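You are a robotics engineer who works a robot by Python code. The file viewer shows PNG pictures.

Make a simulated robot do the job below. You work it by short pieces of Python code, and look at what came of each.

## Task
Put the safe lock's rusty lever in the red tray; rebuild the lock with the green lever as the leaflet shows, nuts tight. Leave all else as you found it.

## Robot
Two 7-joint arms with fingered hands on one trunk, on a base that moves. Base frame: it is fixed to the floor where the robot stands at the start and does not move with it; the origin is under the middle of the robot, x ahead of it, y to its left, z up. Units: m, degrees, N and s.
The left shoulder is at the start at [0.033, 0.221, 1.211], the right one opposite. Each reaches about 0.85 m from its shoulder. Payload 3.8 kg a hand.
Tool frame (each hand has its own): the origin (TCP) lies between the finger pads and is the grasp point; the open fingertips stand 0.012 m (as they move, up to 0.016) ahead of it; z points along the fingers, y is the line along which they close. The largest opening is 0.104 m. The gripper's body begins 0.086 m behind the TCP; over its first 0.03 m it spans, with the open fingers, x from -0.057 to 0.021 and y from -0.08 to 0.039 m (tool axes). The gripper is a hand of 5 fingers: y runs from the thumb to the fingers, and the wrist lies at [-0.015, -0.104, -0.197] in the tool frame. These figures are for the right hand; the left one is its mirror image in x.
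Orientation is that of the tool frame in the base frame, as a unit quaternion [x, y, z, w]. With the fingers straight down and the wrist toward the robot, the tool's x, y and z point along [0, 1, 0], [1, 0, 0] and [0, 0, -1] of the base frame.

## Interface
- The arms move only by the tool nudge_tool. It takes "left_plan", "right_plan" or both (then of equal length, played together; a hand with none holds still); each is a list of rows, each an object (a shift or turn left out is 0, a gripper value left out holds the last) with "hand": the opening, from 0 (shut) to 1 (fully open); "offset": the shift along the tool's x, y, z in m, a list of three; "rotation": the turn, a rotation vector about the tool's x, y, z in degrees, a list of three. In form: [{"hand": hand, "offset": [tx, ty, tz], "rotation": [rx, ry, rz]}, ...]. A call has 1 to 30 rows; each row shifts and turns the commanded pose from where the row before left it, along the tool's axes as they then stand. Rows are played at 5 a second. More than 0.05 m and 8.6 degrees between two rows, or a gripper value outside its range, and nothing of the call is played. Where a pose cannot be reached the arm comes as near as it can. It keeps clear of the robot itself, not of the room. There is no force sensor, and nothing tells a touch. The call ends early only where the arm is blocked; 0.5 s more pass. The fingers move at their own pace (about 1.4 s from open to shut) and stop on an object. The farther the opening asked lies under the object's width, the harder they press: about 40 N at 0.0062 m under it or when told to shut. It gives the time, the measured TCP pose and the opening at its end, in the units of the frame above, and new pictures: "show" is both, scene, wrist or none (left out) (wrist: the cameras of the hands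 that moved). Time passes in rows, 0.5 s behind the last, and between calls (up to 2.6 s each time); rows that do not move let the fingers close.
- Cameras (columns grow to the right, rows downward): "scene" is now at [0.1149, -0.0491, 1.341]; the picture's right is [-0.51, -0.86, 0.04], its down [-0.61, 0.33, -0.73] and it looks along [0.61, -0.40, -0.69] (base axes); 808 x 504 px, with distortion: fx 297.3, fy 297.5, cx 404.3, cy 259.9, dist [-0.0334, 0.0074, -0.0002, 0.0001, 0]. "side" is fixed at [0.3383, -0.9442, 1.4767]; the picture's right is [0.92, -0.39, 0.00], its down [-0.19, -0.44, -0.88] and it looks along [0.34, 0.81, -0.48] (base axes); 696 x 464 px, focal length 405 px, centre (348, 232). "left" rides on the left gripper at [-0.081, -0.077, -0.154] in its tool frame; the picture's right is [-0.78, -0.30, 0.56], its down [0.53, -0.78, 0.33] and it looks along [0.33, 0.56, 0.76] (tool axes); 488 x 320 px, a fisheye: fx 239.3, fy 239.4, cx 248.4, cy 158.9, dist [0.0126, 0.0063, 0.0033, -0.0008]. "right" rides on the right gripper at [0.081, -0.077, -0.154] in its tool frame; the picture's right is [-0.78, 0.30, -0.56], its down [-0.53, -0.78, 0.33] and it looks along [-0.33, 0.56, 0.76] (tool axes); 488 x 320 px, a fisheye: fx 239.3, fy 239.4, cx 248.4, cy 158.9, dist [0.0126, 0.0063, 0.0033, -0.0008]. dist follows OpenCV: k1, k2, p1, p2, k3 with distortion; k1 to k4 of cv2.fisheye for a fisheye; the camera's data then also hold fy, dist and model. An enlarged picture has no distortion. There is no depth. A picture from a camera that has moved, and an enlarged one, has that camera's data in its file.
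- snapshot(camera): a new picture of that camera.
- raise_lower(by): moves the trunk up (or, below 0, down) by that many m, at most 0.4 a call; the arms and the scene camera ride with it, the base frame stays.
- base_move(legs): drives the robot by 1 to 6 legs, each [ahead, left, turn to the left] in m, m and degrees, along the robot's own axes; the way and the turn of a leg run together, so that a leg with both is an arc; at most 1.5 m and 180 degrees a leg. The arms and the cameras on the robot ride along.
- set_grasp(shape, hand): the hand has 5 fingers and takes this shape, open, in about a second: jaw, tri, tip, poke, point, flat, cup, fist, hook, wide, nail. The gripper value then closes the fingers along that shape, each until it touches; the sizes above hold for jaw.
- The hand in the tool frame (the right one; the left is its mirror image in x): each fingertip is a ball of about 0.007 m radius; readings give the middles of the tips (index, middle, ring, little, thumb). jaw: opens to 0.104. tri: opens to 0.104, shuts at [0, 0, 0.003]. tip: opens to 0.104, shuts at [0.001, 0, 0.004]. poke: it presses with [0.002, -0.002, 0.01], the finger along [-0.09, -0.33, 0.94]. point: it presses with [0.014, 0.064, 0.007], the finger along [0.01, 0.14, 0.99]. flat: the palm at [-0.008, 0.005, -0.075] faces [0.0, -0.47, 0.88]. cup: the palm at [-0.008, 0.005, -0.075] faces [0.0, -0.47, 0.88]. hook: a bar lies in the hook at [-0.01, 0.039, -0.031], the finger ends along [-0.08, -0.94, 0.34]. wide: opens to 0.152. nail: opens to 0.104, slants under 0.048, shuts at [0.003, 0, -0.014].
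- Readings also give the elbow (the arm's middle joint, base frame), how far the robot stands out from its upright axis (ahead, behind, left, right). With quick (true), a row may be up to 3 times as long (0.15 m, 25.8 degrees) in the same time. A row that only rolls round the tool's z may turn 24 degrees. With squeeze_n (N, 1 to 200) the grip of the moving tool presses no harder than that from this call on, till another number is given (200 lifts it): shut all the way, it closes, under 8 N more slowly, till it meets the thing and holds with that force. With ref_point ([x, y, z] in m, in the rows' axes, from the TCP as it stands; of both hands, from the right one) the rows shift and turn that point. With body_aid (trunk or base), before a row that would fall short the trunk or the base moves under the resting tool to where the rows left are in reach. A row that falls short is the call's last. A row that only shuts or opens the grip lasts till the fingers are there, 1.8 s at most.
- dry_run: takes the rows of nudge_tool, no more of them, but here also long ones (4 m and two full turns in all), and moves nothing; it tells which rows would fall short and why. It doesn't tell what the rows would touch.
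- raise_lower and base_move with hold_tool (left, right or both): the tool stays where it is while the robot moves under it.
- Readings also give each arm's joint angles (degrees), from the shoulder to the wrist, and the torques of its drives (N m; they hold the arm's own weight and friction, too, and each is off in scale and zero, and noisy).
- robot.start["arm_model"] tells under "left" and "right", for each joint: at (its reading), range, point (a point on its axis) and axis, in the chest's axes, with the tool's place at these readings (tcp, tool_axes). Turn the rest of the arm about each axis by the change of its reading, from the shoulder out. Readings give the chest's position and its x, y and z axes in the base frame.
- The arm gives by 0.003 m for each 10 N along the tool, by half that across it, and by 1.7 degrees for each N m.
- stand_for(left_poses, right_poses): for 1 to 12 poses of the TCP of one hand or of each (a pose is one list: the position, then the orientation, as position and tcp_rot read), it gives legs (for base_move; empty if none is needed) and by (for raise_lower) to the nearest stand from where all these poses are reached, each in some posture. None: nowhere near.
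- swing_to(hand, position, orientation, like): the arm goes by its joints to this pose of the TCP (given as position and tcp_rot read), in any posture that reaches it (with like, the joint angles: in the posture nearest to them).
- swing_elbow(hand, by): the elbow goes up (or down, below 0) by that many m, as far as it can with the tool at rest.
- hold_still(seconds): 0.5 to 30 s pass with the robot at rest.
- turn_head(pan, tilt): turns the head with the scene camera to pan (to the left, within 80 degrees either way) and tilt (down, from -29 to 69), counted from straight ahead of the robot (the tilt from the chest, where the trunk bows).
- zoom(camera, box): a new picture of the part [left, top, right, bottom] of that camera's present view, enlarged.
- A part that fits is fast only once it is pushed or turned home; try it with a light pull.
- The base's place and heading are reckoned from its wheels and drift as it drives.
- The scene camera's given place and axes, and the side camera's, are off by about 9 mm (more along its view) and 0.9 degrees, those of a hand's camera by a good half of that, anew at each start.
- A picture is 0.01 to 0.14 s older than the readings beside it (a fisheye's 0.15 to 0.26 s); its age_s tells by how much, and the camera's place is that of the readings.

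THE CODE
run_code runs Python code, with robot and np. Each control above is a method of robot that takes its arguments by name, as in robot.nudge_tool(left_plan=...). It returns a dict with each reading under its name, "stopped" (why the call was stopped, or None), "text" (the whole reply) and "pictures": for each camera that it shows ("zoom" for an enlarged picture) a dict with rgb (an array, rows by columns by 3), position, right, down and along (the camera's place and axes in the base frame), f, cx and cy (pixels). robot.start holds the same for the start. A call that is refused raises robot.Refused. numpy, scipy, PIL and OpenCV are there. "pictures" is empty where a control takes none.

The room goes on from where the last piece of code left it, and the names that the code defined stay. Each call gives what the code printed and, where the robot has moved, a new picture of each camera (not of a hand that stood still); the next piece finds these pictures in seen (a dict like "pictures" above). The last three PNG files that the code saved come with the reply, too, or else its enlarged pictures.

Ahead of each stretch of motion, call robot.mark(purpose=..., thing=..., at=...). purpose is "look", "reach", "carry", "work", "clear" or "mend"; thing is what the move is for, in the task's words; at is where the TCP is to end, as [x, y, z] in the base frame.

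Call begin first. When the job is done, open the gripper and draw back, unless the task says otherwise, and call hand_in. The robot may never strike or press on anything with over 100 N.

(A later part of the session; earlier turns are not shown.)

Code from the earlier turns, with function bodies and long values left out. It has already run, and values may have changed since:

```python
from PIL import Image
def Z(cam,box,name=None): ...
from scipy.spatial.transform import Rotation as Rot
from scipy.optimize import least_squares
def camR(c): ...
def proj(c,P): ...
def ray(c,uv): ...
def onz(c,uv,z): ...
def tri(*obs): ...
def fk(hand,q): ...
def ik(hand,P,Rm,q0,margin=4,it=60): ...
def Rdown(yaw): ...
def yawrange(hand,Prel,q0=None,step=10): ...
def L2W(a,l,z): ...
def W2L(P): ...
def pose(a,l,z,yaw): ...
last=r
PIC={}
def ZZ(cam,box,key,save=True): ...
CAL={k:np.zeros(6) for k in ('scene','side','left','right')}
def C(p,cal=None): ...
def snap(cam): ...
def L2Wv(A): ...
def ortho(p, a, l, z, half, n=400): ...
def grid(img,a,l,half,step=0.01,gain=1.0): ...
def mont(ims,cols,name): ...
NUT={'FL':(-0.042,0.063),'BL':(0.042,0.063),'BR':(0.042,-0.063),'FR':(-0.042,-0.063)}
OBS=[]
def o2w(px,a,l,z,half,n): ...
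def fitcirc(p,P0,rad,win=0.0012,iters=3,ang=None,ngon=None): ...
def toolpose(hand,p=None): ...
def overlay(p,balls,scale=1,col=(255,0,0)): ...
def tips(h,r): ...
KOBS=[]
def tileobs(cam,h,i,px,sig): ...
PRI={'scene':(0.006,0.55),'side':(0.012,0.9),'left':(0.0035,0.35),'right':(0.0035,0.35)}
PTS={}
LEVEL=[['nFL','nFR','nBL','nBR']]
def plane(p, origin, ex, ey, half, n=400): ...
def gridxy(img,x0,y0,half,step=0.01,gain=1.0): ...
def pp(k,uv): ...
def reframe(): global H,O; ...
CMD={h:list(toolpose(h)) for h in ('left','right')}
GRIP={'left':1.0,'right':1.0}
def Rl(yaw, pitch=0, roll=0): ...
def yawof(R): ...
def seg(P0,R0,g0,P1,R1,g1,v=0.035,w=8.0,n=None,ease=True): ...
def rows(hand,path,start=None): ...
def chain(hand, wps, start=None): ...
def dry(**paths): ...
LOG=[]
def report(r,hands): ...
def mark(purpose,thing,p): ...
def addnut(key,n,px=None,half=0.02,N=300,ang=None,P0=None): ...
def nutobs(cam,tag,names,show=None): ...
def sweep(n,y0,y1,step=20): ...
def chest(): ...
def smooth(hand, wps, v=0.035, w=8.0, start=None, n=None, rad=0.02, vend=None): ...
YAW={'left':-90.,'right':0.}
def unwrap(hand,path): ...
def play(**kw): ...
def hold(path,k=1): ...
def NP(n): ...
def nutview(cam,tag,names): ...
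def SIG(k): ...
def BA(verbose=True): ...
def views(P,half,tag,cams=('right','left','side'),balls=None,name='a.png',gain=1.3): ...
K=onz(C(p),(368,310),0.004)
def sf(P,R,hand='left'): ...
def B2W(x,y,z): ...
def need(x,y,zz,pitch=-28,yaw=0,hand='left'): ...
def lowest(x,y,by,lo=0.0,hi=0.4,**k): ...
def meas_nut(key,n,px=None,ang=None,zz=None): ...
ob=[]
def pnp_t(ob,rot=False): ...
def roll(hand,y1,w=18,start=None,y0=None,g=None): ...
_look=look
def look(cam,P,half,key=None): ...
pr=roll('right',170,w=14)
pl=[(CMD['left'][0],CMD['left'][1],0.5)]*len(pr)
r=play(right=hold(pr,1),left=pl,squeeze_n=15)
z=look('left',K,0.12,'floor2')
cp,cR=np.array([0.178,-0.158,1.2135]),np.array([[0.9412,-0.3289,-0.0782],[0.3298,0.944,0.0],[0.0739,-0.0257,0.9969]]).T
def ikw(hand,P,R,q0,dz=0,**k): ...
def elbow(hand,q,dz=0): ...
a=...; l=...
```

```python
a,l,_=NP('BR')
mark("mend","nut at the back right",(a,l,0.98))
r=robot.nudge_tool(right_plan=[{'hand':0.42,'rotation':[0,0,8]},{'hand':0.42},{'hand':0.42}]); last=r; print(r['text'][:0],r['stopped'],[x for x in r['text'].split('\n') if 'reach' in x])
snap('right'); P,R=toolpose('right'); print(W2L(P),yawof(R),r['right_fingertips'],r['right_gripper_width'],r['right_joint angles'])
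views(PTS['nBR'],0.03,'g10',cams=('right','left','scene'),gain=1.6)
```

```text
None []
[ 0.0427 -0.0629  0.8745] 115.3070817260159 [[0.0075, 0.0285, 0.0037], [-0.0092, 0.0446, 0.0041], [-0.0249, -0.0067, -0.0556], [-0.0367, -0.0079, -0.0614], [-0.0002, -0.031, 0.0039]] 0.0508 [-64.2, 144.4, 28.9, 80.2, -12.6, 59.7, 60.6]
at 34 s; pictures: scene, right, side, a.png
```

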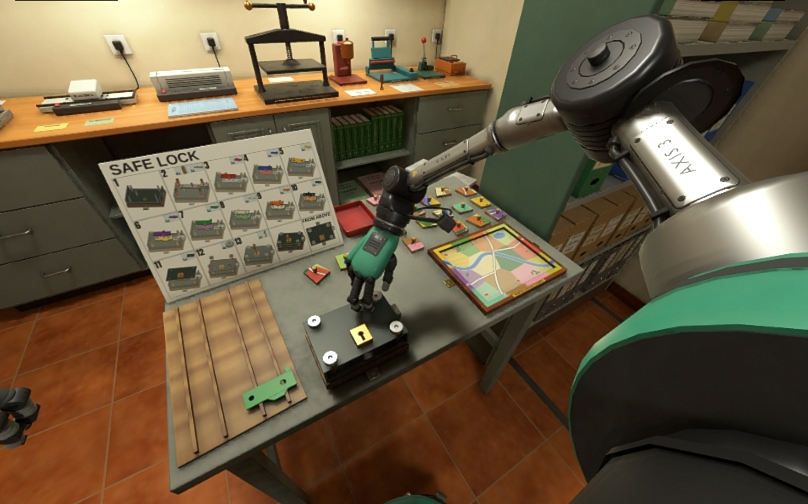

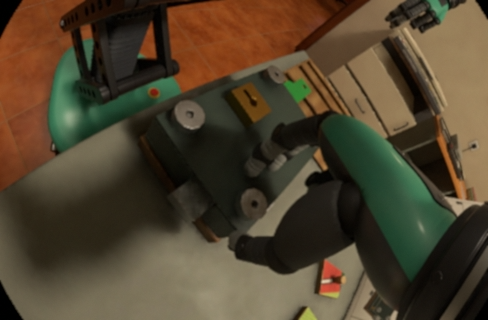

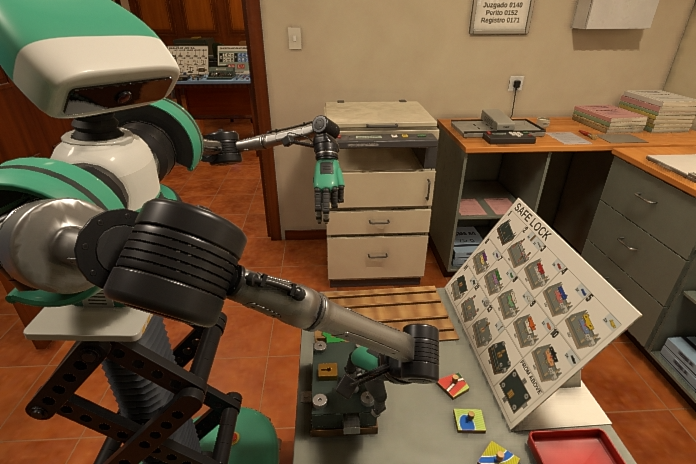

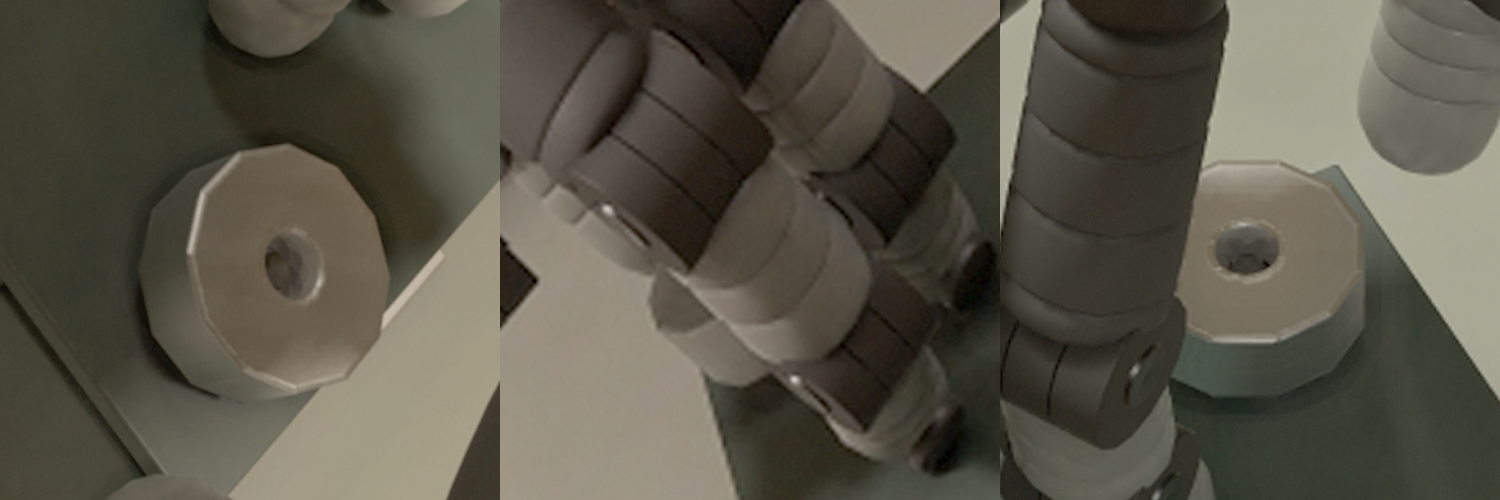

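```python
CMD['right']=[L2W(0.042,-0.0635,0.8725),Rl(115.2)]; YAW['right']=115.2; GRIP['right']=0.42
a,l,z0=NP('BR')
ims=nutview('right',10,['FR','FL','BR'])+nutview('scene',10,['FR','BL','BR'])
mont(ims,3,'a.png')
qs,e=ikw('right',L2W(0.03,-0.064,0.97),Rl(90),last['right_joint angles'],margin=1); print(qs.round(0),e)
for yaw in (-30,0,40):
    qe,e=ikw('right',L2W(a,l,0.96),Rl(yaw),[10,25,-10,120,10,-70,30]); print(yaw,qe.round(0),e)
    for t in np.linspace(0,1,7):
        q=qs+(qe-qs)*t; p,R,pts,_=fk('right',q); print('  ',W2L(cp+cR@p).round(2),'wrist',W2L(cp+cR@pts[5]).round(2),'elbow',W2L(cp+cR@pts[3]).round(2))
```

```text
[-40. 137.  19. 100. -11.  47.  85.] 2.866761162205933e-05
-30 [  21.   17.  -16.  125.   -6. -111.   43.] 1.5409779332781185e-05
   [ 0.03 -0.06  0.97] wrist [ 0.05 -0.17  1.17] elbow [-0.21 -0.27  1.35]
   [ 0.12 -0.14  1.01] wrist [ 0.   -0.25  1.16] elbow [-0.29 -0.33  1.31]
   [ 0.15 -0.24  1.03] wrist [-0.04 -0.28  1.13] elbow [-0.34 -0.36  1.23]
   [ 0.15 -0.3   1.02] wrist [-0.06 -0.26  1.09] elbow [-0.37 -0.36  1.14]
   [ 0.12 -0.29  0.97] wrist [-0.06 -0.2   1.07] elbow [-0.37 -0.32  1.05]
   [ 0.09 -0.2   0.94] wrist [-0.05 -0.11  1.09] elbow [-0.33 -0.24  0.98]
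   [ 0.04 -0.06  0.96] wrist [-0.06 -0.03  1.16] elbow [-0.28 -0.15  0.95]
0 [ 18.  29. -10. 127.  21. -97.  25.] 2.2945165261881035e-05
   [ 0.03 -0.06  0.97] wrist [ 0.05 -0.17  1.17] elbow [-0.21 -0.27  1.35]
   [ 0.11 -0.12  1.01] wrist [ 0.   -0.24  1.17] elbow [-0.28 -0.33  1.31]
   [ 0.15 -0.21  1.04] wrist [-0.03 -0.27  1.15] elbow [-0.34 -0.36  1.25]
   [ 0.15 -0.27  1.03] wrist [-0.06 -0.26  1.12] elbow [-0.37 -0.36  1.17]
   [ 0.12 -0.26  0.99] wrist [-0.06 -0.22  1.1 ] elbow [-0.37 -0.34  1.08]
   [ 0.09 -0.18  0.95] wrist [-0.06 -0.15  1.12] elbow [-0.34 -0.28  1.01]
   [ 0.04 -0.06  0.96] wrist [-0.06 -0.08  1.16] elbow [-0.3  -0.21  0.97]
40 [ 22.  43. -10. 118.  59. -83.  -9.] 6.605468932752682e-06
   [ 0.03 -0.06  0.97] wrist [ 0.05 -0.17  1.17] elbow [-0.21 -0.27  1.35]
   [ 0.12 -0.12  1.03] wrist [ 0.01 -0.24  1.18] elbow [-0.27 -0.32  1.32]
   [ 0.16 -0.21  1.07] wrist [-0.02 -0.28  1.18] elbow [-0.33 -0.35  1.27]
   [ 0.16 -0.28  1.06] wrist [-0.04 -0.29  1.16] elbow [-0.36 -0.37  1.21]
   [ 0.13 -0.28  1.  ] wrist [-0.05 -0.26  1.14] elbow [-0.36 -0.35  1.13]
   [ 0.09 -0.19  0.95] wrist [-0.04 -0.21  1.13] elbow [-0.34 -0.32  1.06]
   [ 0.04 -0.06  0.96] wrist [-0.03 -0.14  1.16] elbow [-0.3  -0.27  1.01]
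at 34 s; pictures: a.png
```

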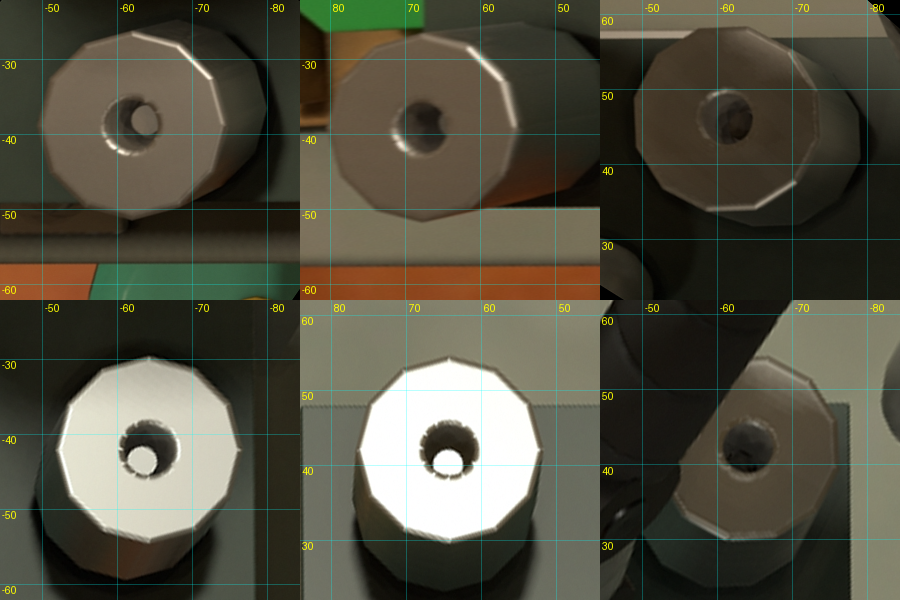

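```python
addnut('right10_FR','FR',(132,125));addnut('right10_FL','FL',(120,127))
for k,n,uv in ob: OBS.append((k,'n'+n,uv))
addnut('scene10_FR','FR');addnut('scene10_BL','BL')
def check(**paths):
    r=robot.dry_run(**{h+'_plan':rows(h,p[:30]) for h,p in paths.items()}); t=r['text'].split('\nleft fing')[0].split('\nright fing')[0]
    if 'every row is in reach' not in t: raise RuntimeError(t)
_play2=play
def play(nocheck=False,**kw):
    ps={h:kw[h] for h in ('left','right') if h in kw}; n=max(len(p) for p in ps.values())
    if not nocheck: check(**{h:p+[p[-1]]*(n-len(p)) for h,p in ps.items()})
    r=_play2(**kw)
    bad=[x for x in r['text'].split('\n') if 'out of reach' in x or 'blocked' in x]
    if bad: raise RuntimeError(str(bad))
    return r
def swing(hand,p,yaw,like,R=None):
    global last
    R=Rl(yaw) if R is None else R
    r=robot.swing_to(hand=hand,position=[float(x) for x in L2W(*p)],orientation=[float(x) for x in Rot.from_matrix(R).as_quat()],like=[float(x) for x in like]); last=r; LOG.append(r['text'])
    CMD[hand]=[L2W(*p),R]; YAW[hand]=yaw; report(r,[hand]); return r
play(right=smooth('right',[((0.042,-0.064,0.91),113,None),((0.03,-0.064,0.97),90,None)]))
a,l,_=NP('BR')
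try: swing('right',(a,l,0.96),-20,[20,20,-14,126,3,-106,37])
except robot.Refused as e: print(e)
```

```text
right10_FR FR [-38.7 -61.8 872.7] [0.15 0.06 0.  ] 12.04 0.22
right10_FL FL [-39.1  67.8 872.7] [-0.15 -0.22  0.  ] 12.42 0.12
scene10_FR FR [-41.9 -63.9 872.7] [0.28 0.25 0.  ] 11.8 0.15
scene10_BL BL [ 42.1  64.4 872.6] [-0.    0.09  0.  ] 11.64 0.1
right t 36.1 at [ 30.4 -65.7 970. ] yaw 90.0 err mm [ 0.4 -1.7  0. ] deg [ 0.18 -0.37  0.02] w 0.044 q [-41.7, 133.9, 21.7, 99.6, -14.9, 47.5, 87.0]
right t 40.4 at [ 42.2 -63.9 960.4] yaw -19.9 err mm [0.2 0.4 0.4] deg [-0.23 -0.02  0.07] w 0.044 q [21.1, 23.9, -16.0, 126.8, 5.2, -105.9, 40.7]
at 40 s; pictures: scene, right, side
```

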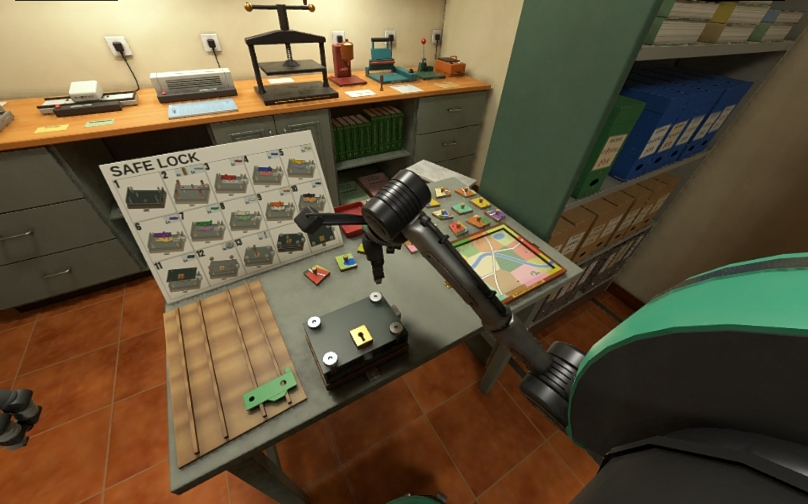

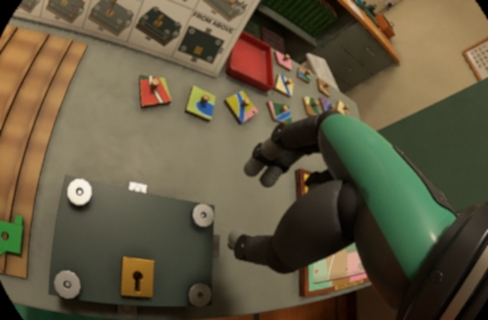

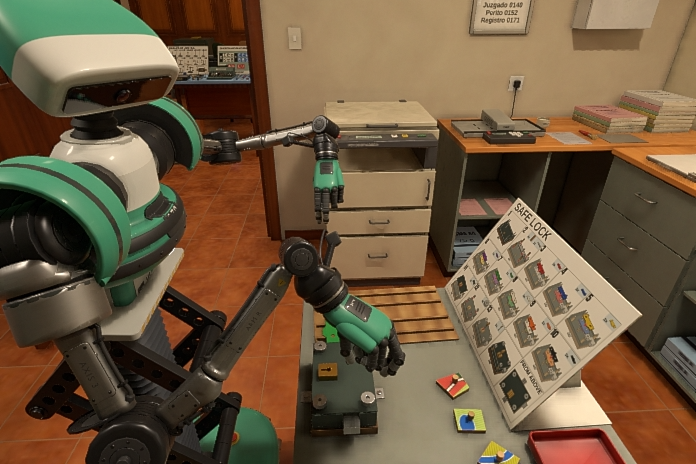

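```python
ims=nutview('right',11,['FL','BL','FR'])
for n in ('FL','BL','FR'): addnut('right11_'+n,n)
OFF={}
def grp(k): return k.split('_')[0]
GS={'left1':0.002,'right1':0.002,'scene1':0.001,'left2':0.0015}
NOCMD={'right8','right10','left3'}
KGRP={'tip1_left_left_0':None,'tip1_left_left_4':None,'tip1_right_right_0':None,'tip1_right_right_4':None}
def BA(verbose=True):
    cams=list(CAL); names=sorted({o[1] for o in OBS}); gs=sorted({grp(o[0]) for o in OBS})
    for n in names:
        if n not in PTS: PTS[n]=tri(*[(C(PIC[k]),uv) for k,m,uv in OBS if m==n])[0]
    gp={g:next(PIC[o[0]] for o in OBS if grp(o[0])==g) for g in gs}
    gsig={g:GS.get(g,0.0011 if gp[g]['cam'] in ('left','right') else 0.0002) for g in gs}
    gcmd={g:gp[g]['cmd']-toolpose(gp[g]['cam'],gp[g])[0] for g in gs if 'cmd' in gp[g] and g not in NOCMD}
    x0=np.concatenate([CAL[c] for c in cams]+[PTS[n] for n in names]+[OFF.get(g,np.zeros(3)) for g in gs]); n0=24+3*len(names)
    # fixed rays in each camera's own frame
    rays=[camR(PIC[k])@ray(PIC[k],uv) for k,n,uv in OBS]; krays=[camR(PIC[k])@ray(PIC[k],uv) for k,X,uv,s in KOBS]
    RN={k:camR(PIC[k]) for k in {o[0] for o in OBS+KOBS}}
    def res(x,split=False):
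        cal={c:(x[6*i:6*i+3],Rot.from_rotvec(x[6*i+3:6*i+6]).as_matrix().T) for i,c in enumerate(cams)}
        P={n:x[24+3*i:27+3*i] for i,n in enumerate(names)}; of={g:x[n0+3*i:n0+3*i+3] for i,g in enumerate(gs)}
        def e(k,X,d):
            t,Rc=cal[PIC[k]['cam']]; q=Rc@(RN[k]@(X-PIC[k]['position'])-t); return q-d*(q@d)
        r1=[e(k,P[n]-of[grp(k)],d) for (k,n,uv),d in zip(OBS,rays)]; r2=[e(k,X,d) for (k,X,uv,s),d in zip(KOBS,krays)]
        if split: return r1,r2
        r=[a/0.00015 for a in r1]+[a/o[3] for a,o in zip(r2,KOBS)]
        for i,c in enumerate(cams): r.append(x[6*i:6*i+3]/PRI[c][0]/np.array([1,1,1.6])); r.append(x[6*i+3:6*i+6]/np.radians(PRI[c][1]))
        for g in gs:
            r.append(of[g]/gsig[g])
            if g in gcmd: r.append((of[g]-gcmd[g])/0.0008)
        for gr in LEVEL:
            zs=np.array([P[n][2] for n in gr if n in P])
            if len(zs)>1: r.append((zs-zs.mean())/0.00005)
        return np.concatenate(r)
    f=least_squares(res,x0,x_scale=0.001,loss='soft_l1',f_scale=2.0,max_nfev=30)
    sd=np.sqrt(np.diag(np.linalg.pinv(f.jac.T@f.jac)))
    for i,c in enumerate(cams):
        CAL[c]=f.x[6*i:6*i+6].copy()
        if verbose: print(c,np.round(CAL[c][:3]*1000,1),np.round(np.degrees(CAL[c][3:]),2),'sd',np.round(sd[6*i:6*i+3]*1000,1),np.round(np.degrees(sd[6*i+3:6*i+6]),2))
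    for i,n in enumerate(names):
        PTS[n]=f.x[24+3*i:27+3*i].copy()
        if verbose: print(n,np.round(W2L(PTS[n])*1000,1),'sd',np.round(sd[24+3*i:27+3*i]*1000,1))
    for i,g in enumerate(gs): OFF[g]=f.x[n0+3*i:n0+3*i+3].copy()
    r1,r2=res(f.x,True)
    if verbose: print({g:np.round(OFF[g]*1000,1).tolist() for g in gs})
    print('rms mm %.3f'%(np.sqrt(np.mean(np.square(r1))*1.5)*1000),'worst',[(OBS[i][0],round(np.linalg.norm(r1[i])*1000,2)) for i in np.argsort([-np.linalg.norm(a) for a in r1])[:4]])
    if verbose: print('known',[(o[0],round(np.linalg.norm(a)*1000,1)) for o,a in zip(KOBS,r2)])
# fingertips seen by the right camera (picture tip6_right)
z=PIC['tip6_right']; P6,R6=toolpose('right',z)
for tp,uv in (((0.0091,0.0293,0.0043),(266,139)),((-0.009,0.0286,0.0043),(320,174)),((0.0002,-0.0306,0.0032),(217,386))): KOBS.append(('tip6_right',P6+R6@np.array(tp),np.array(uv,float),0.001))
BA(); reframe(); mont(ims,3,'a.png')
```

```text
right11_FL FL [-40.9  65.8 872.7] [1.6  1.17 0.  ] 11.8 0.1
right11_BL BL [ 43.4  65.6 872.6] [1.73 0.82 0.  ] 11.64 0.09
right11_FR FR [-41.4 -62.9 872.7] [1.06 1.   0.  ] 12.21 0.13
scene [-1.9  1.5 -2.7] [ 0.17  0.12 -0.29] sd [1.8 1.7 1.5] [0.17 0.17 0.11]
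side [-2.  -0.9  7.1] [-1.03 -0.25 -0.19] sd [2.5 2.7 2. ] [0.16 0.16 0.15]
left [ 1.7 -4.2 -3.5] [ 0.12 -0.44 -0.4 ] sd [0.8 0.8 1.1] [0.11 0.11 0.12]
right [-3.7 -0.5  8.1] [-0.65  0.08 -0.02] sd [0.5 0.6 0.9] [0.11 0.1  0.11]
nBL [ 43.2  65.3 873. ] sd [0.5 0.6 0.9]
nBR [ 43.4 -62.5 873. ] sd [0.5 0.6 0.9]
nFL [-40.7  65.2 873. ] sd [0.5 0.6 0.9]
nFR [-40.4 -62.6 873. ] sd [0.5 0.6 0.9]
{'left1': [2.1, -2.3, -0.5], 'left2': [0.6, 0.6, -0.7], 'left3': [0.0, 0.5, 0.3], 'left5': [0.3, 0.6, -0.4], 'left6': [0.0, -0.3, 1.2], 'right1': [2.7, -1.1, -0.6], 'right10': [-1.3, -0.4, -0.4], 'right11': [-0.9, -0.4, -0.8], 'right6': [0.6, 1.0, -0.0], 'right8': [0.9, -1.5, 2.0], 'scene1': [-0.1, 0.0, 0.2], 'scene10': [-0.1, -0.0, 0.0], 'scene6': [0.1, 0.1, -0.0], 'side1': [-0.0, 0.0, 0.0]}
rms mm 0.082 worst [('left6_BR', np.float64(0.34)), ('right11_FR', np.float64(0.22)), ('right6_FR', np.float64(0.17)), ('right10_FR', np.float64(0.17))]
known [('tip1_left_left_0', np.float64(0.6)), ('tip1_left_left_4', np.float64(2.1)), ('tip1_right_right_0', np.float64(0.7)), ('tip1_right_right_4', np.float64(0.8)), ('tip1_side_left_0', np.float64(1.6)), ('tip1_side_left_4', np.float64(1.3)), ('tip1_scene_left_4', np.float64(2.7)), ('tip1_scene_right_0', np.float64(0.4)), ('tip1_scene_right_4', np.float64(0.8)), ('tip6_right', np.float64(0.7)), ('tip6_right', np.float64(0.5)), ('tip6_right', np.float64(1.1))]
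O [ 0.535  -0.4401] H -19.523815107747108 {'FL': array([-42. ,  63.9, 873. ]), 'BL': array([ 42. ,  63.9, 873. ]), 'BR': array([ 41.9, -63.9, 873. ]), 'FR': array([-41.9, -63.9, 873. ])}
at 40 s; pictures: a.png
```

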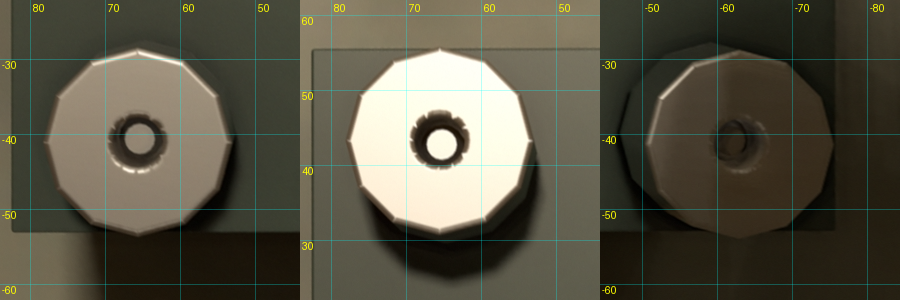

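```python
a,l,_=NP('BR')
mark("work","nut at the back right",(a,l,0.872))
r=play(right=smooth('right',[((a,l,0.90),-20,0.36),((a,l,0.872),-20,None,0.014)])+[(L2W(a,l,0.872),Rl(-20),0.0)],squeeze_n=10); print(r['right_fingertips'])
i1=views(PTS['nBR'],0.025,'g12',cams=('right','left'),gain=1.6,name=None)
r=play(right=hold(roll('right',160,w=15))); print(r['right_fingertips'],r['right_joint torques'])
i2=views(PTS['nBR'],0.025,'g13',cams=('right','left'),gain=1.6,name=None)
mont(i1+i2,2,'a.png')
```

```text
right t 43.4 at [ 42.2 -64.1 872.9] yaw -20.1 err mm [ 0.3 -0.2  0.9] deg [-0.22  0.06 -0.07] w 0.0111 q [11.2, 24.5, -18.3, 121.1, 0.4, -91.3, 44.0]
[[0.0087, 0.0118, 0.0043], [-0.0071, 0.0133, 0.0037], [-0.0242, -0.0073, -0.056], [-0.036, -0.0078, -0.0605], [-0.0004, -0.0138, 0.0031]]
right t 46.4 at [ 41.8 -66.5 873.9] yaw 160.2 err mm [-0.1 -2.6  1.9] deg [0.43 0.05 0.23] w 0.0089 q [65.7, 33.8, -64.5, 65.4, 93.9, -112.0, -128.0]
[[0.0089, 0.0087, 0.0041], [-0.0082, 0.0098, 0.003], [-0.025, -0.0036, -0.0653], [-0.0354, -0.0059, -0.0708], [-0.0008, -0.0138, 0.0038]] [10.27, 1.01, 4.92, 1.57, 1.04, -0.98, 0.17]
at 46 s; pictures: scene, right, side, a.png
```

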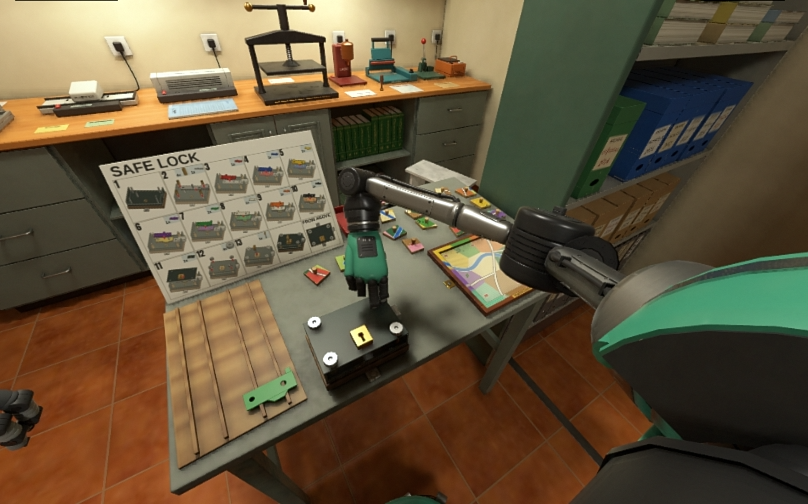

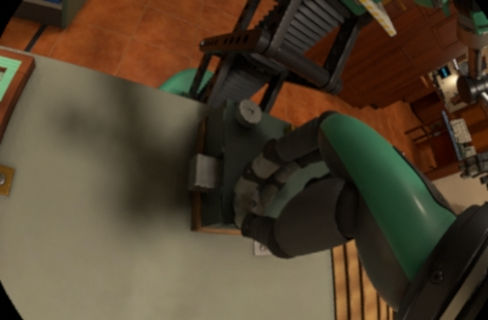

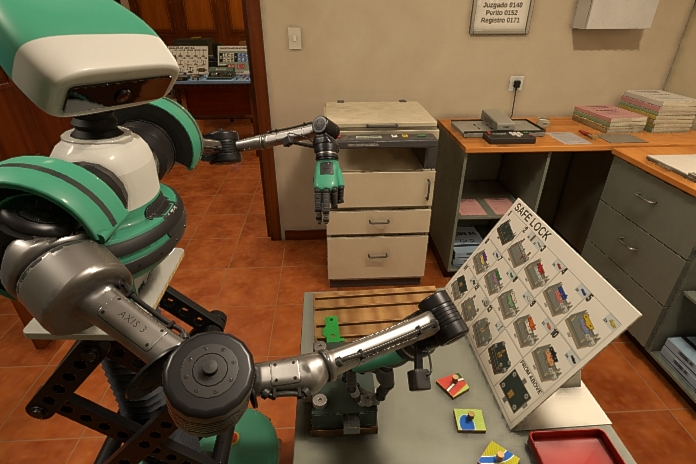

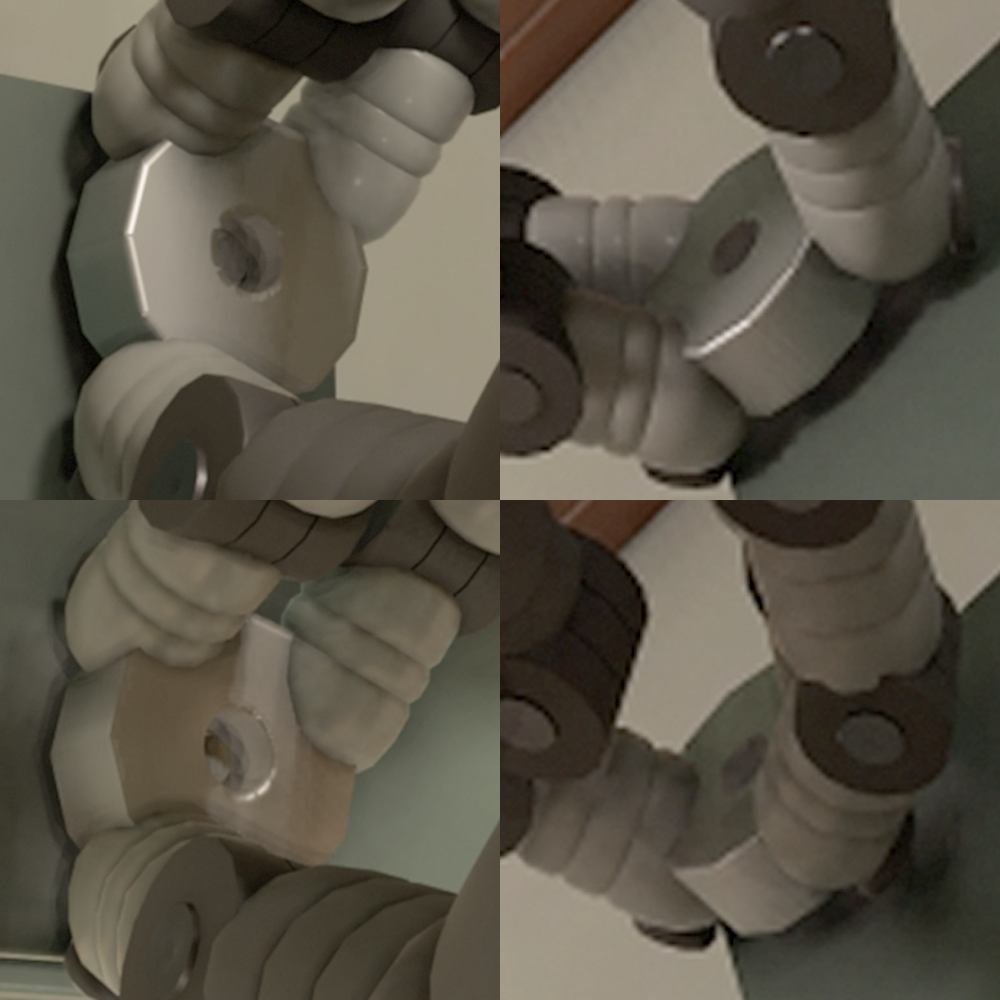

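```python
def grip(hand,g): return [(CMD[hand][0],CMD[hand][1],g)]
GO=0.32
r=play(right=grip('right',GO)+hold(roll('right',-20,w=22,g=GO))); print(r['right_fingertips'])
for c in ('scene','left','side'): snap(c)
def nut_height(n,cam,tag,ang=None,z0=None):
    a,l,zz=NP(n); z0=z0 or zz; key=f'{cam}{tag}_{n}'; p=look(cam,L2W(a,l,z0),0.025,key); c=C(p)
    P,rr,e=fitcirc(p,L2W(a,l,z0),0.0117,ang=ang); d=P-c['position']; X=L2W(a,l,z0)-c['position']
    s=(X[:2]@d[:2])/(d[:2]@d[:2]); Q=c['position']+s*d
    print(cam,n,'top',np.round(W2L(Q)*1000,2),round(rr*1000,1),round(e,2)); return Q[2],grid(ortho(p,a,l,z0,0.02,300),a,l,0.02)
mont([nut_height(n,c,14)[1] for c in ('left','scene','right') for n in ('BR','BL','FR')],3,'a.png')
```

```text
right t 50.1 at [ 41.5 -64.2 873.9] yaw -19.9 err mm [-0.4 -0.3  1.9] deg [ 0.12 -0.12  0.11] w 0.0341 q [33.5, 52.5, -48.0, 121.1, 20.8, -85.1, 73.1]
[[0.0084, 0.0243, 0.003], [-0.009, 0.0245, 0.0031], [-0.0251, -0.0069, -0.0553], [-0.0366, -0.0076, -0.0623], [-0.0002, -0.0241, 0.0031]]
left BR top [ 43.41 -63.48 873.35] 12.4 0.2
left BL top [ 43.56  64.54 872.39] 12.1 0.23
left FR top [-40.53 -63.72 872.21] 12.3 0.18
scene BR top [ 41.59 -64.58 872.4 ] 11.8 0.59
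scene BL top [ 41.97  63.9  872.95] 11.6 0.1
scene FR top [-42.05 -64.14 873.03] 12.2 0.12
right BR top [ 41.84 -63.95 876.56] 12.2 0.12
right BL top [ 41.68  64.38 872.12] 11.2 0.52
right FR top [-41.99 -63.88 870.1 ] 12.1 0.18
at 50 s; pictures: scene, right, side, a.png
```

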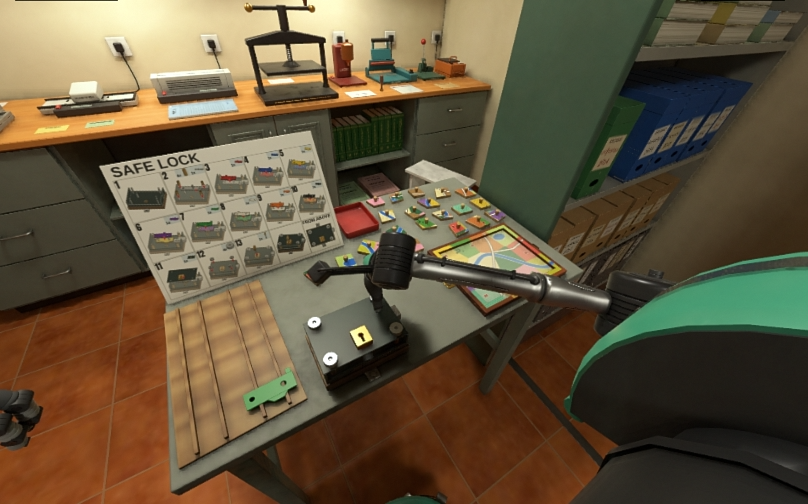

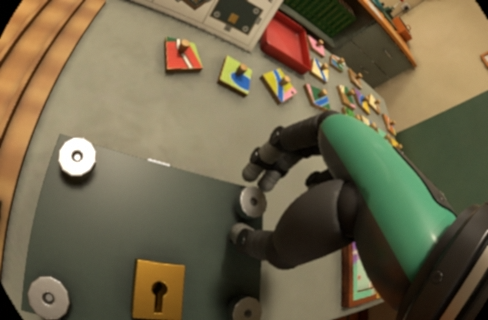

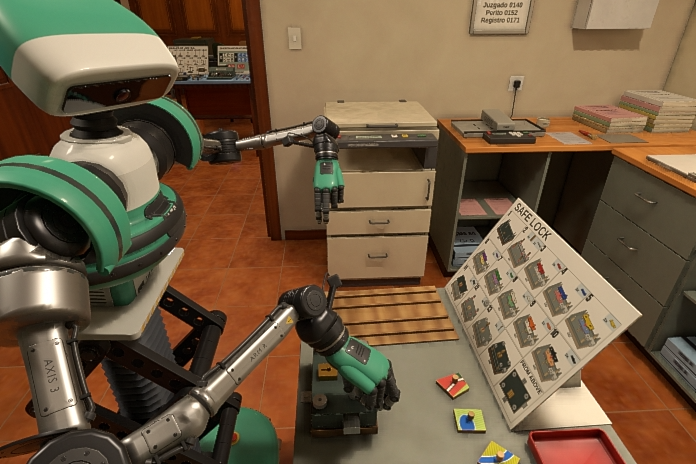

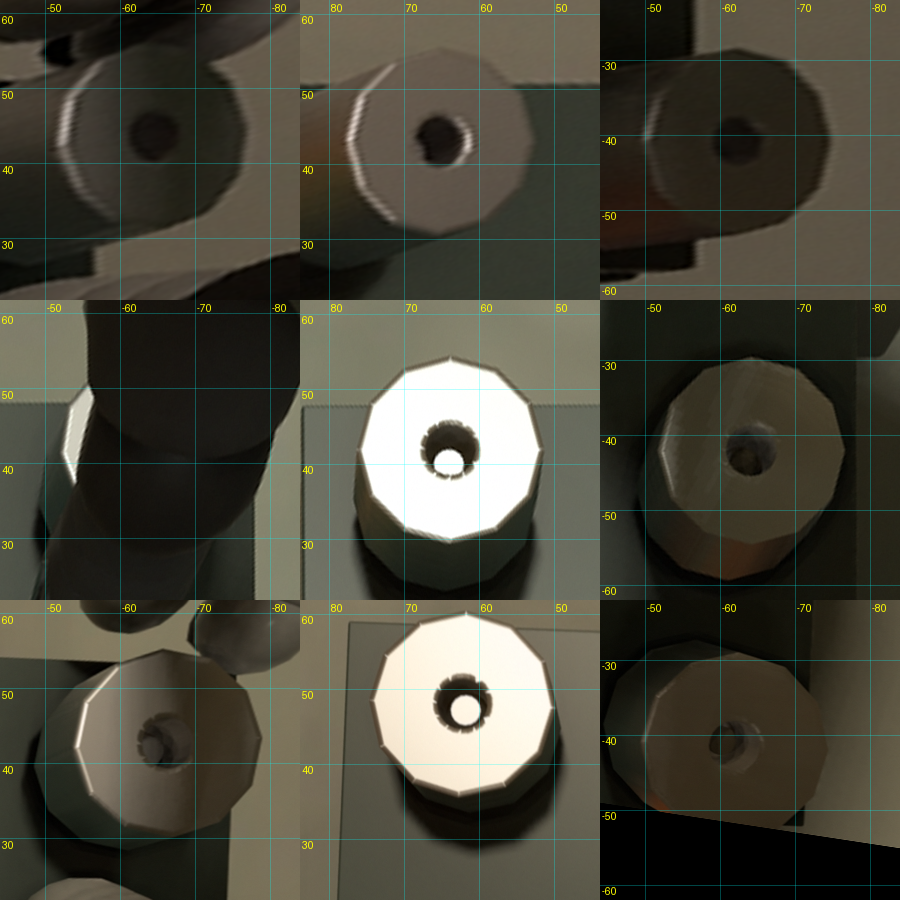

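```python
def feasible(hand,path):
    t=robot.dry_run(**{hand+'_plan':rows(hand,path[:30])})['text']; return 'every row is in reach' in t
def maxroll(hand,cands,w):
    for y in cands:
        if feasible(hand,roll(hand,y,w=w)): return y
    raise RuntimeError('no roll')
def href(cam='left'):
    pass
def lefth(n,tag,z0=None):
    snap('left'); a,l,zz=NP(n); z0=z0 or zz; key=f'lh{tag}_{n}'; p=look('left',L2W(a,l,z0),0.025,key); c=C(p)
    return grid(ortho(p,a,l,zz,0.02,300),a,l,0.02,gain=1.5)
GC=0.13
TURN={'BR':316.,'BL':0.,'FL':0.,'FR':0.}
ims=[]
for k in range(2):
    y0=YAW['right']; y1=maxroll('right',(200,190,180,170,160,150),18)
    r=play(right=grip('right',GC)+roll('right',y1,w=18,g=GC)); print(r['right_fingertips'][:2],r['right_fingertips'][4]); TURN['BR']+=y1-y0
    y2=maxroll('right',(-40,-30,-20,-10,0),22)
    r=play(right=grip('right',GO)+roll('right',y2,w=22,g=GO))
    ims.append(lefth('BR',15+k)); print(TURN, nut_height('BR','left',15+k,z0=0.873+TURN['BR']/360*0.0012)[0]-nut_height('BL','left',15+k)[0])
mont(ims,3,'a.png')
```

```text
right t 54.6 at [ 42.  -64.1 873.7] yaw -159.8 err mm [ 0.1 -0.2  1.7] deg [ 0.14 -0.02  0.16] w 0.0079 q [83.8, 30.1, -96.6, 68.5, 98.2, -110.3, -159.7]
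[[0.01, 0.0116, 0.005], [-0.0092, 0.012, 0.0039]] [-0.0014, -0.0154, 0.0044]
right t 58.6 at [ 42.8 -63.9 872.2] yaw -40.2 err mm [0.9 0.1 0.2] deg [-0.02 -0.03 -0.21] w 0.034 q [58.4, 52.1, -74.7, 116.9, 28.4, -95.6, 101.9]
left BR top [ 42.7  -63.69 874.62] 12.3 0.26
left BL top [ 42.56  64.15 873.13] 12.2 0.15
{'BR': np.float64(536.0), 'BL': 0.0, 'FL': 0.0, 'FR': 0.0} 0.0014860217490695327
right t 62.4 at [ 43.  -64.7 873.7] yaw -160.0 err mm [ 1.1 -0.8  1.7] deg [ 0.   -0.24  0.05] w 0.0091 q [84.0, 30.1, -97.7, 68.6, 98.6, -109.3, -159.7]
[[0.0083, 0.0115, 0.0054], [-0.009, 0.0117, 0.0035]] [0.0002, -0.0157, 0.0037]
right t 66.6 at [ 41.5 -64.1 873.1] yaw -40.1 err mm [-0.4 -0.2  1.1] deg [-0.04 -0.44 -0.15] w 0.0345 q [60.2, 52.9, -76.9, 117.4, 29.0, -94.6, 103.3]
left BR top [ 42.82 -63.66 875.82] 12.3 0.25
left BL top [ 42.64  64.19 873.93] 12.2 0.19
{'BR': np.float64(776.0), 'BL': 0.0, 'FL': 0.0, 'FR': 0.0} 0.0018923385344903343
at 67 s; pictures: scene, right, side, a.png
```

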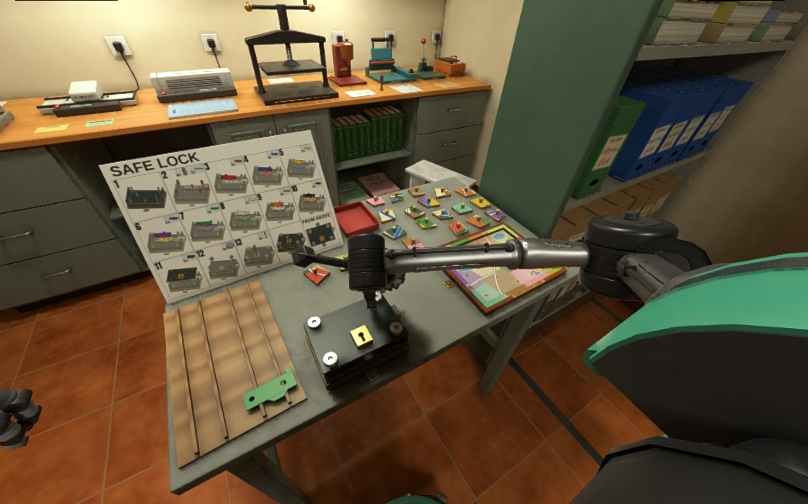

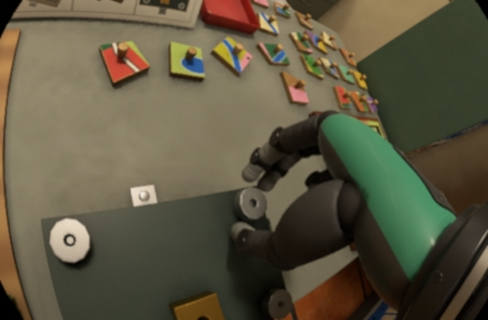

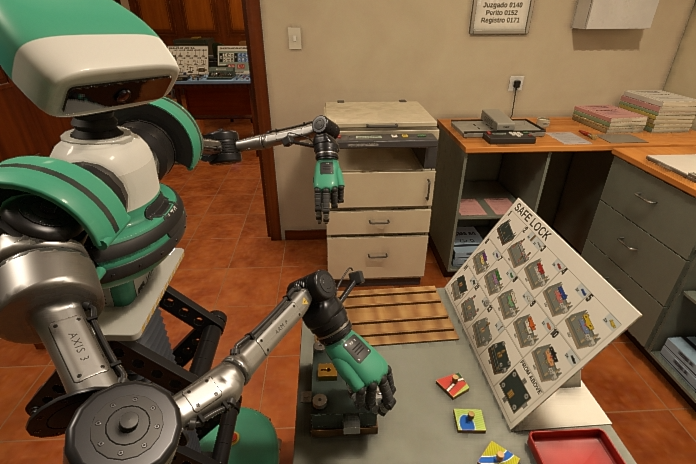

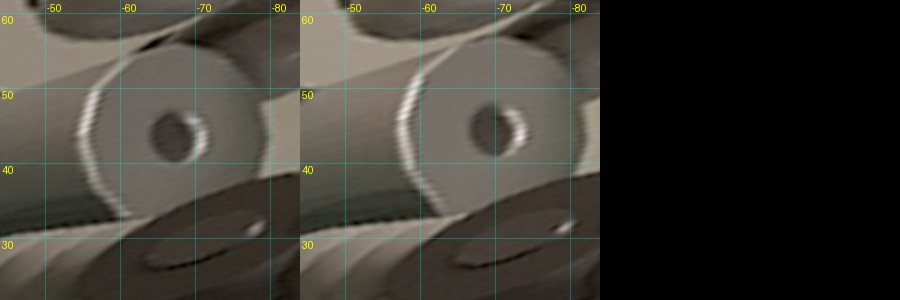

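```python
a,l,_=NP('BR')
P=L2W(a,l,0.8735); R=CMD['right'][1]
y1=200
r=play(right=[(P,R,GO),(P,R,GC)]+roll('right',y1,w=18,g=GC,start=(P,R))); TURN['BR']+=240
i1=views(L2W(a,l,0.875),0.025,'g17',cams=('right','left'),gain=1.6,name=None)
r=play(right=hold(chain('right',[dict(d=(0,0,0.004),n=2)]),2)); print(r['right_fingertips'],r['right_joint torques'])
i2=views(L2W(a,l,0.875),0.025,'g18',cams=('right','left'),gain=1.6,name=None)
mont(i1+i2,2,'a.png')
```

```text
right t 71.1 at [ 42.7 -62.5 873.4] yaw -160.0 err mm [ 0.8  1.4 -0.1] deg [ 0.33  0.2  -0.05] w 0.0199 q [84.0, 29.8, -97.4, 68.0, 98.8, -110.0, -159.9]
right t 72.0 at [ 43.6 -64.5 875.5] yaw -160.1 err mm [ 1.7 -0.6 -2. ] deg [ 0.34  0.3  -0.09] w 0.0192 q [84.1, 30.0, -97.3, 68.4, 98.9, -110.2, -159.6]
[[0.0087, 0.0159, 0.0047], [-0.0092, 0.0145, 0.002], [-0.0255, -0.0034, -0.0645], [-0.0372, -0.0056, -0.0706], [0.0012, -0.0171, 0.0031]] [11.3, -1.56, 6.35, 0.61, 1.38, -1.69, 0.07]
at 72 s; pictures: scene, right, side, a.png
```

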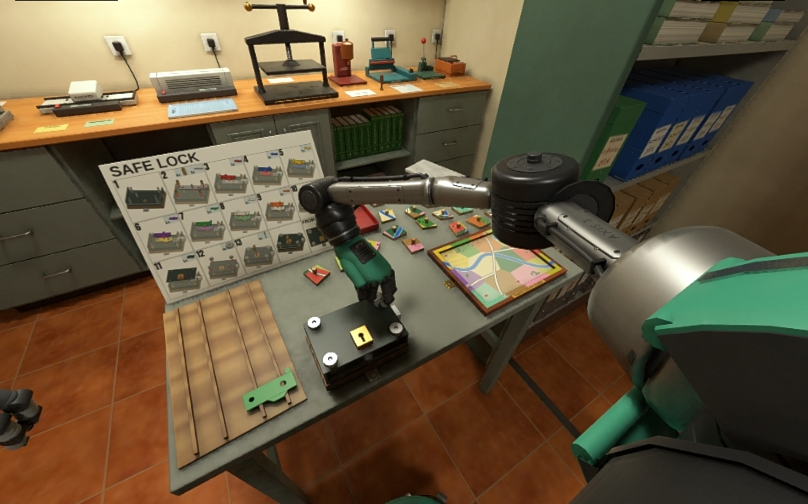

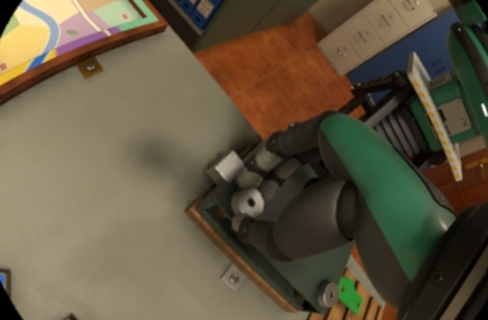

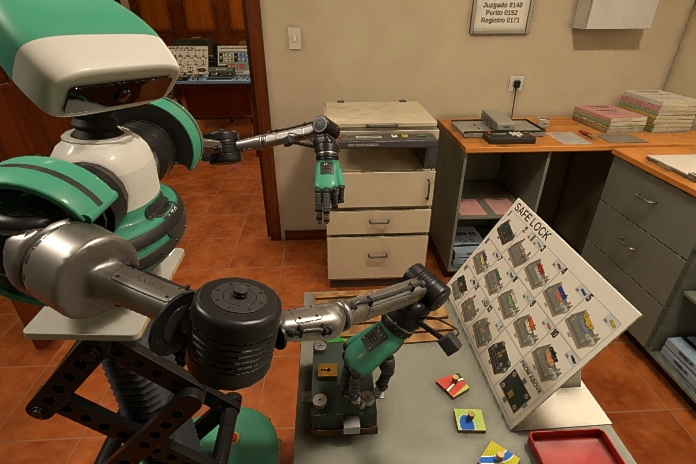

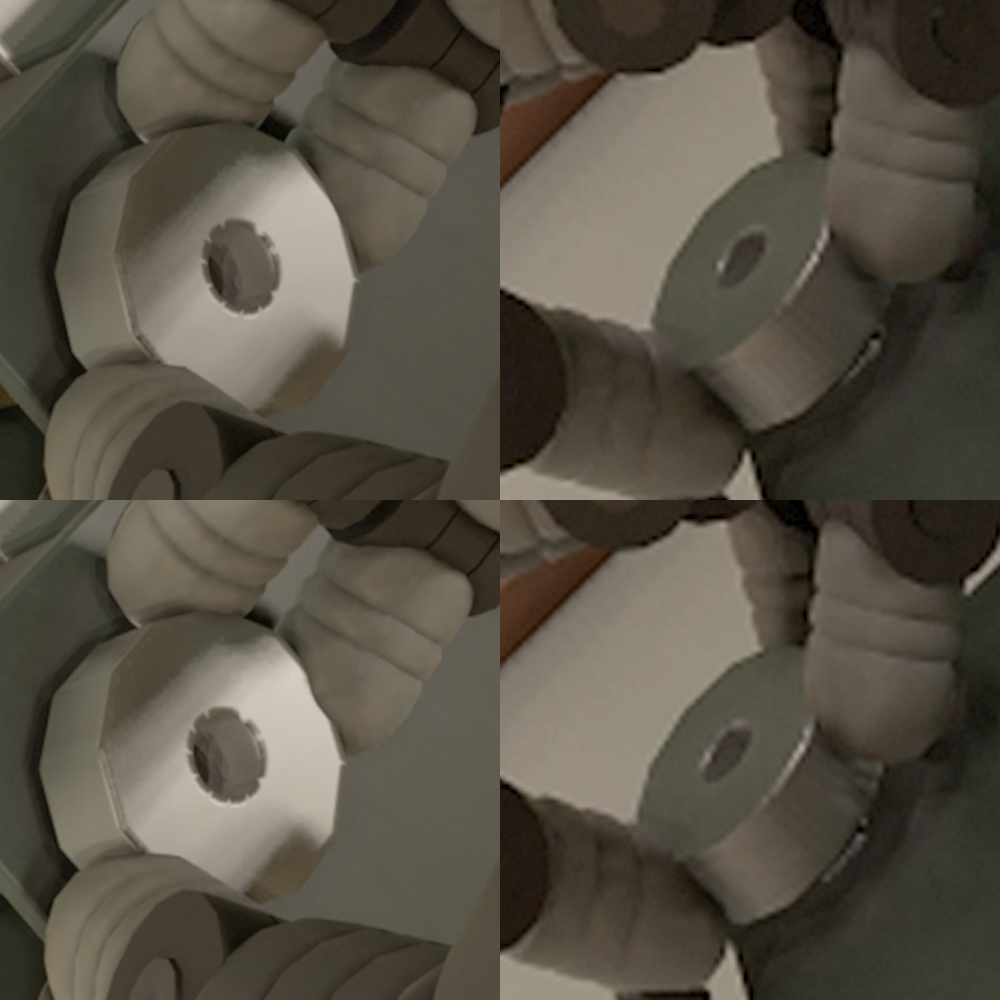

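```python
r=play(right=hold(chain('right',[dict(d=(0,0,0.005),n=2)]),2)); print(r['right_fingertips'],r['right_joint torques'])
i2=views(L2W(a,l,0.875),0.025,'g19',cams=('right','left'),gain=1.6)
```

```text
right t 73.3 at [ 40.2 -62.1 884.5] yaw -160.0 err mm [-1.7  1.8  2. ] deg [0.32 0.02 0.01] w 0.0179 q [84.7, 30.4, -96.9, 69.3, 99.2, -110.9, -159.1]
[[0.0085, 0.0126, 0.0029], [-0.0088, 0.0117, 0.0023], [-0.0255, -0.0034, -0.0645], [-0.0372, -0.0056, -0.0706], [-0.0011, -0.0115, 0.001]] [10.55, 1.18, 5.03, 0.0, 0.25, -0.65, 0.17]
at 73 s; pictures: scene, right, side, a.png
```

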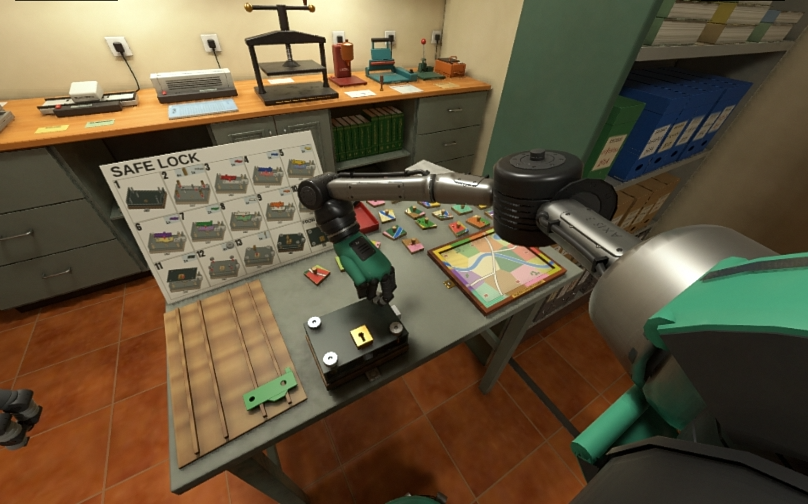

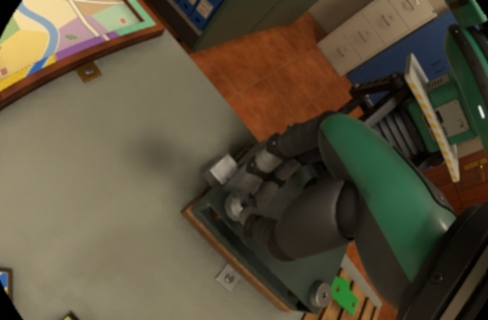

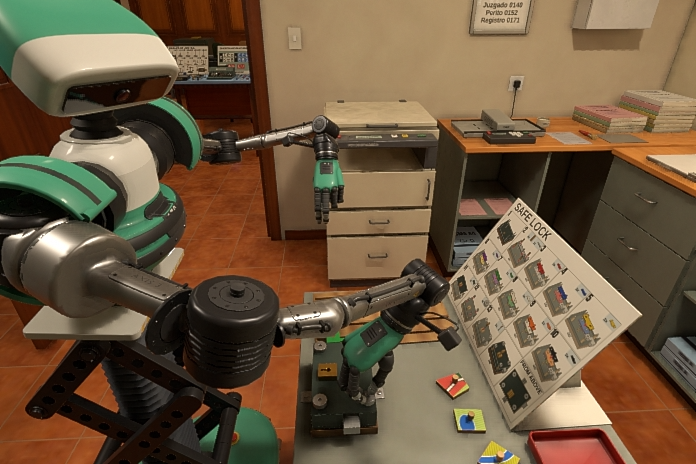

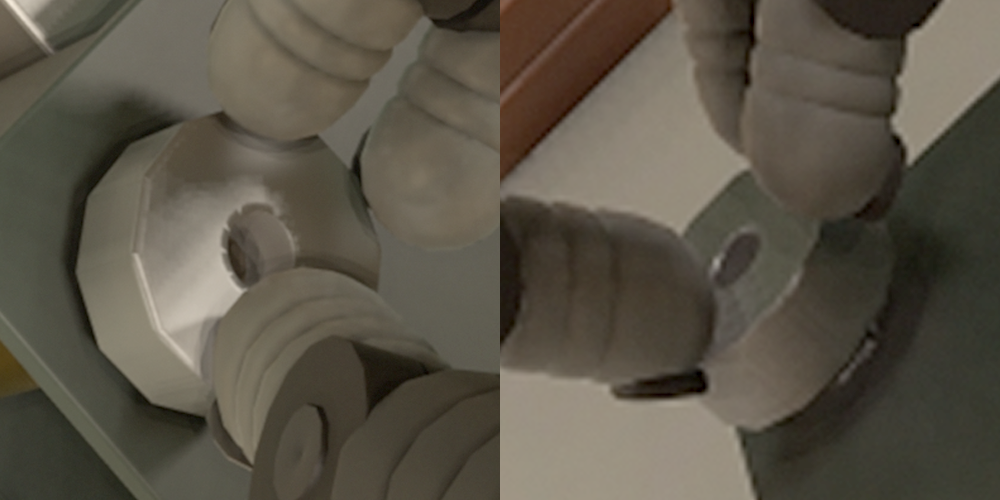

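```python
snap('left')
def relh(key,refkey,n='BR',ref='BL',dz=0.002):
    pass
def tile(key,n,dz=0,half=0.02,N=400,gain=1.6):
    a,l,zz=NP(n); return grid(ortho(PIC[key],a,l,zz+dz,half,N),a,l,half,0.005,gain=gain)
for n in NUT: look('left',PTS['n'+n],0.025,f'left19_{n}')
mont([tile(k,n) for k,n in (('left14_BR','BR'),('left16_BR','BR'),('left19_BR','BR'),('left14_BL','BL'),('left16_BL','BL'),('left19_BL','BL'))],3,'a.png')
z=look('left',PTS['nBR']-[0,0,0.005],0.02); Image.fromarray((255*(z['rgb']/255.)**0.55).astype(np.uint8)).resize((900,900),Image.BICUBIC).save('b.png')
```

```text
at 73 s; pictures: a.png, b.png
```

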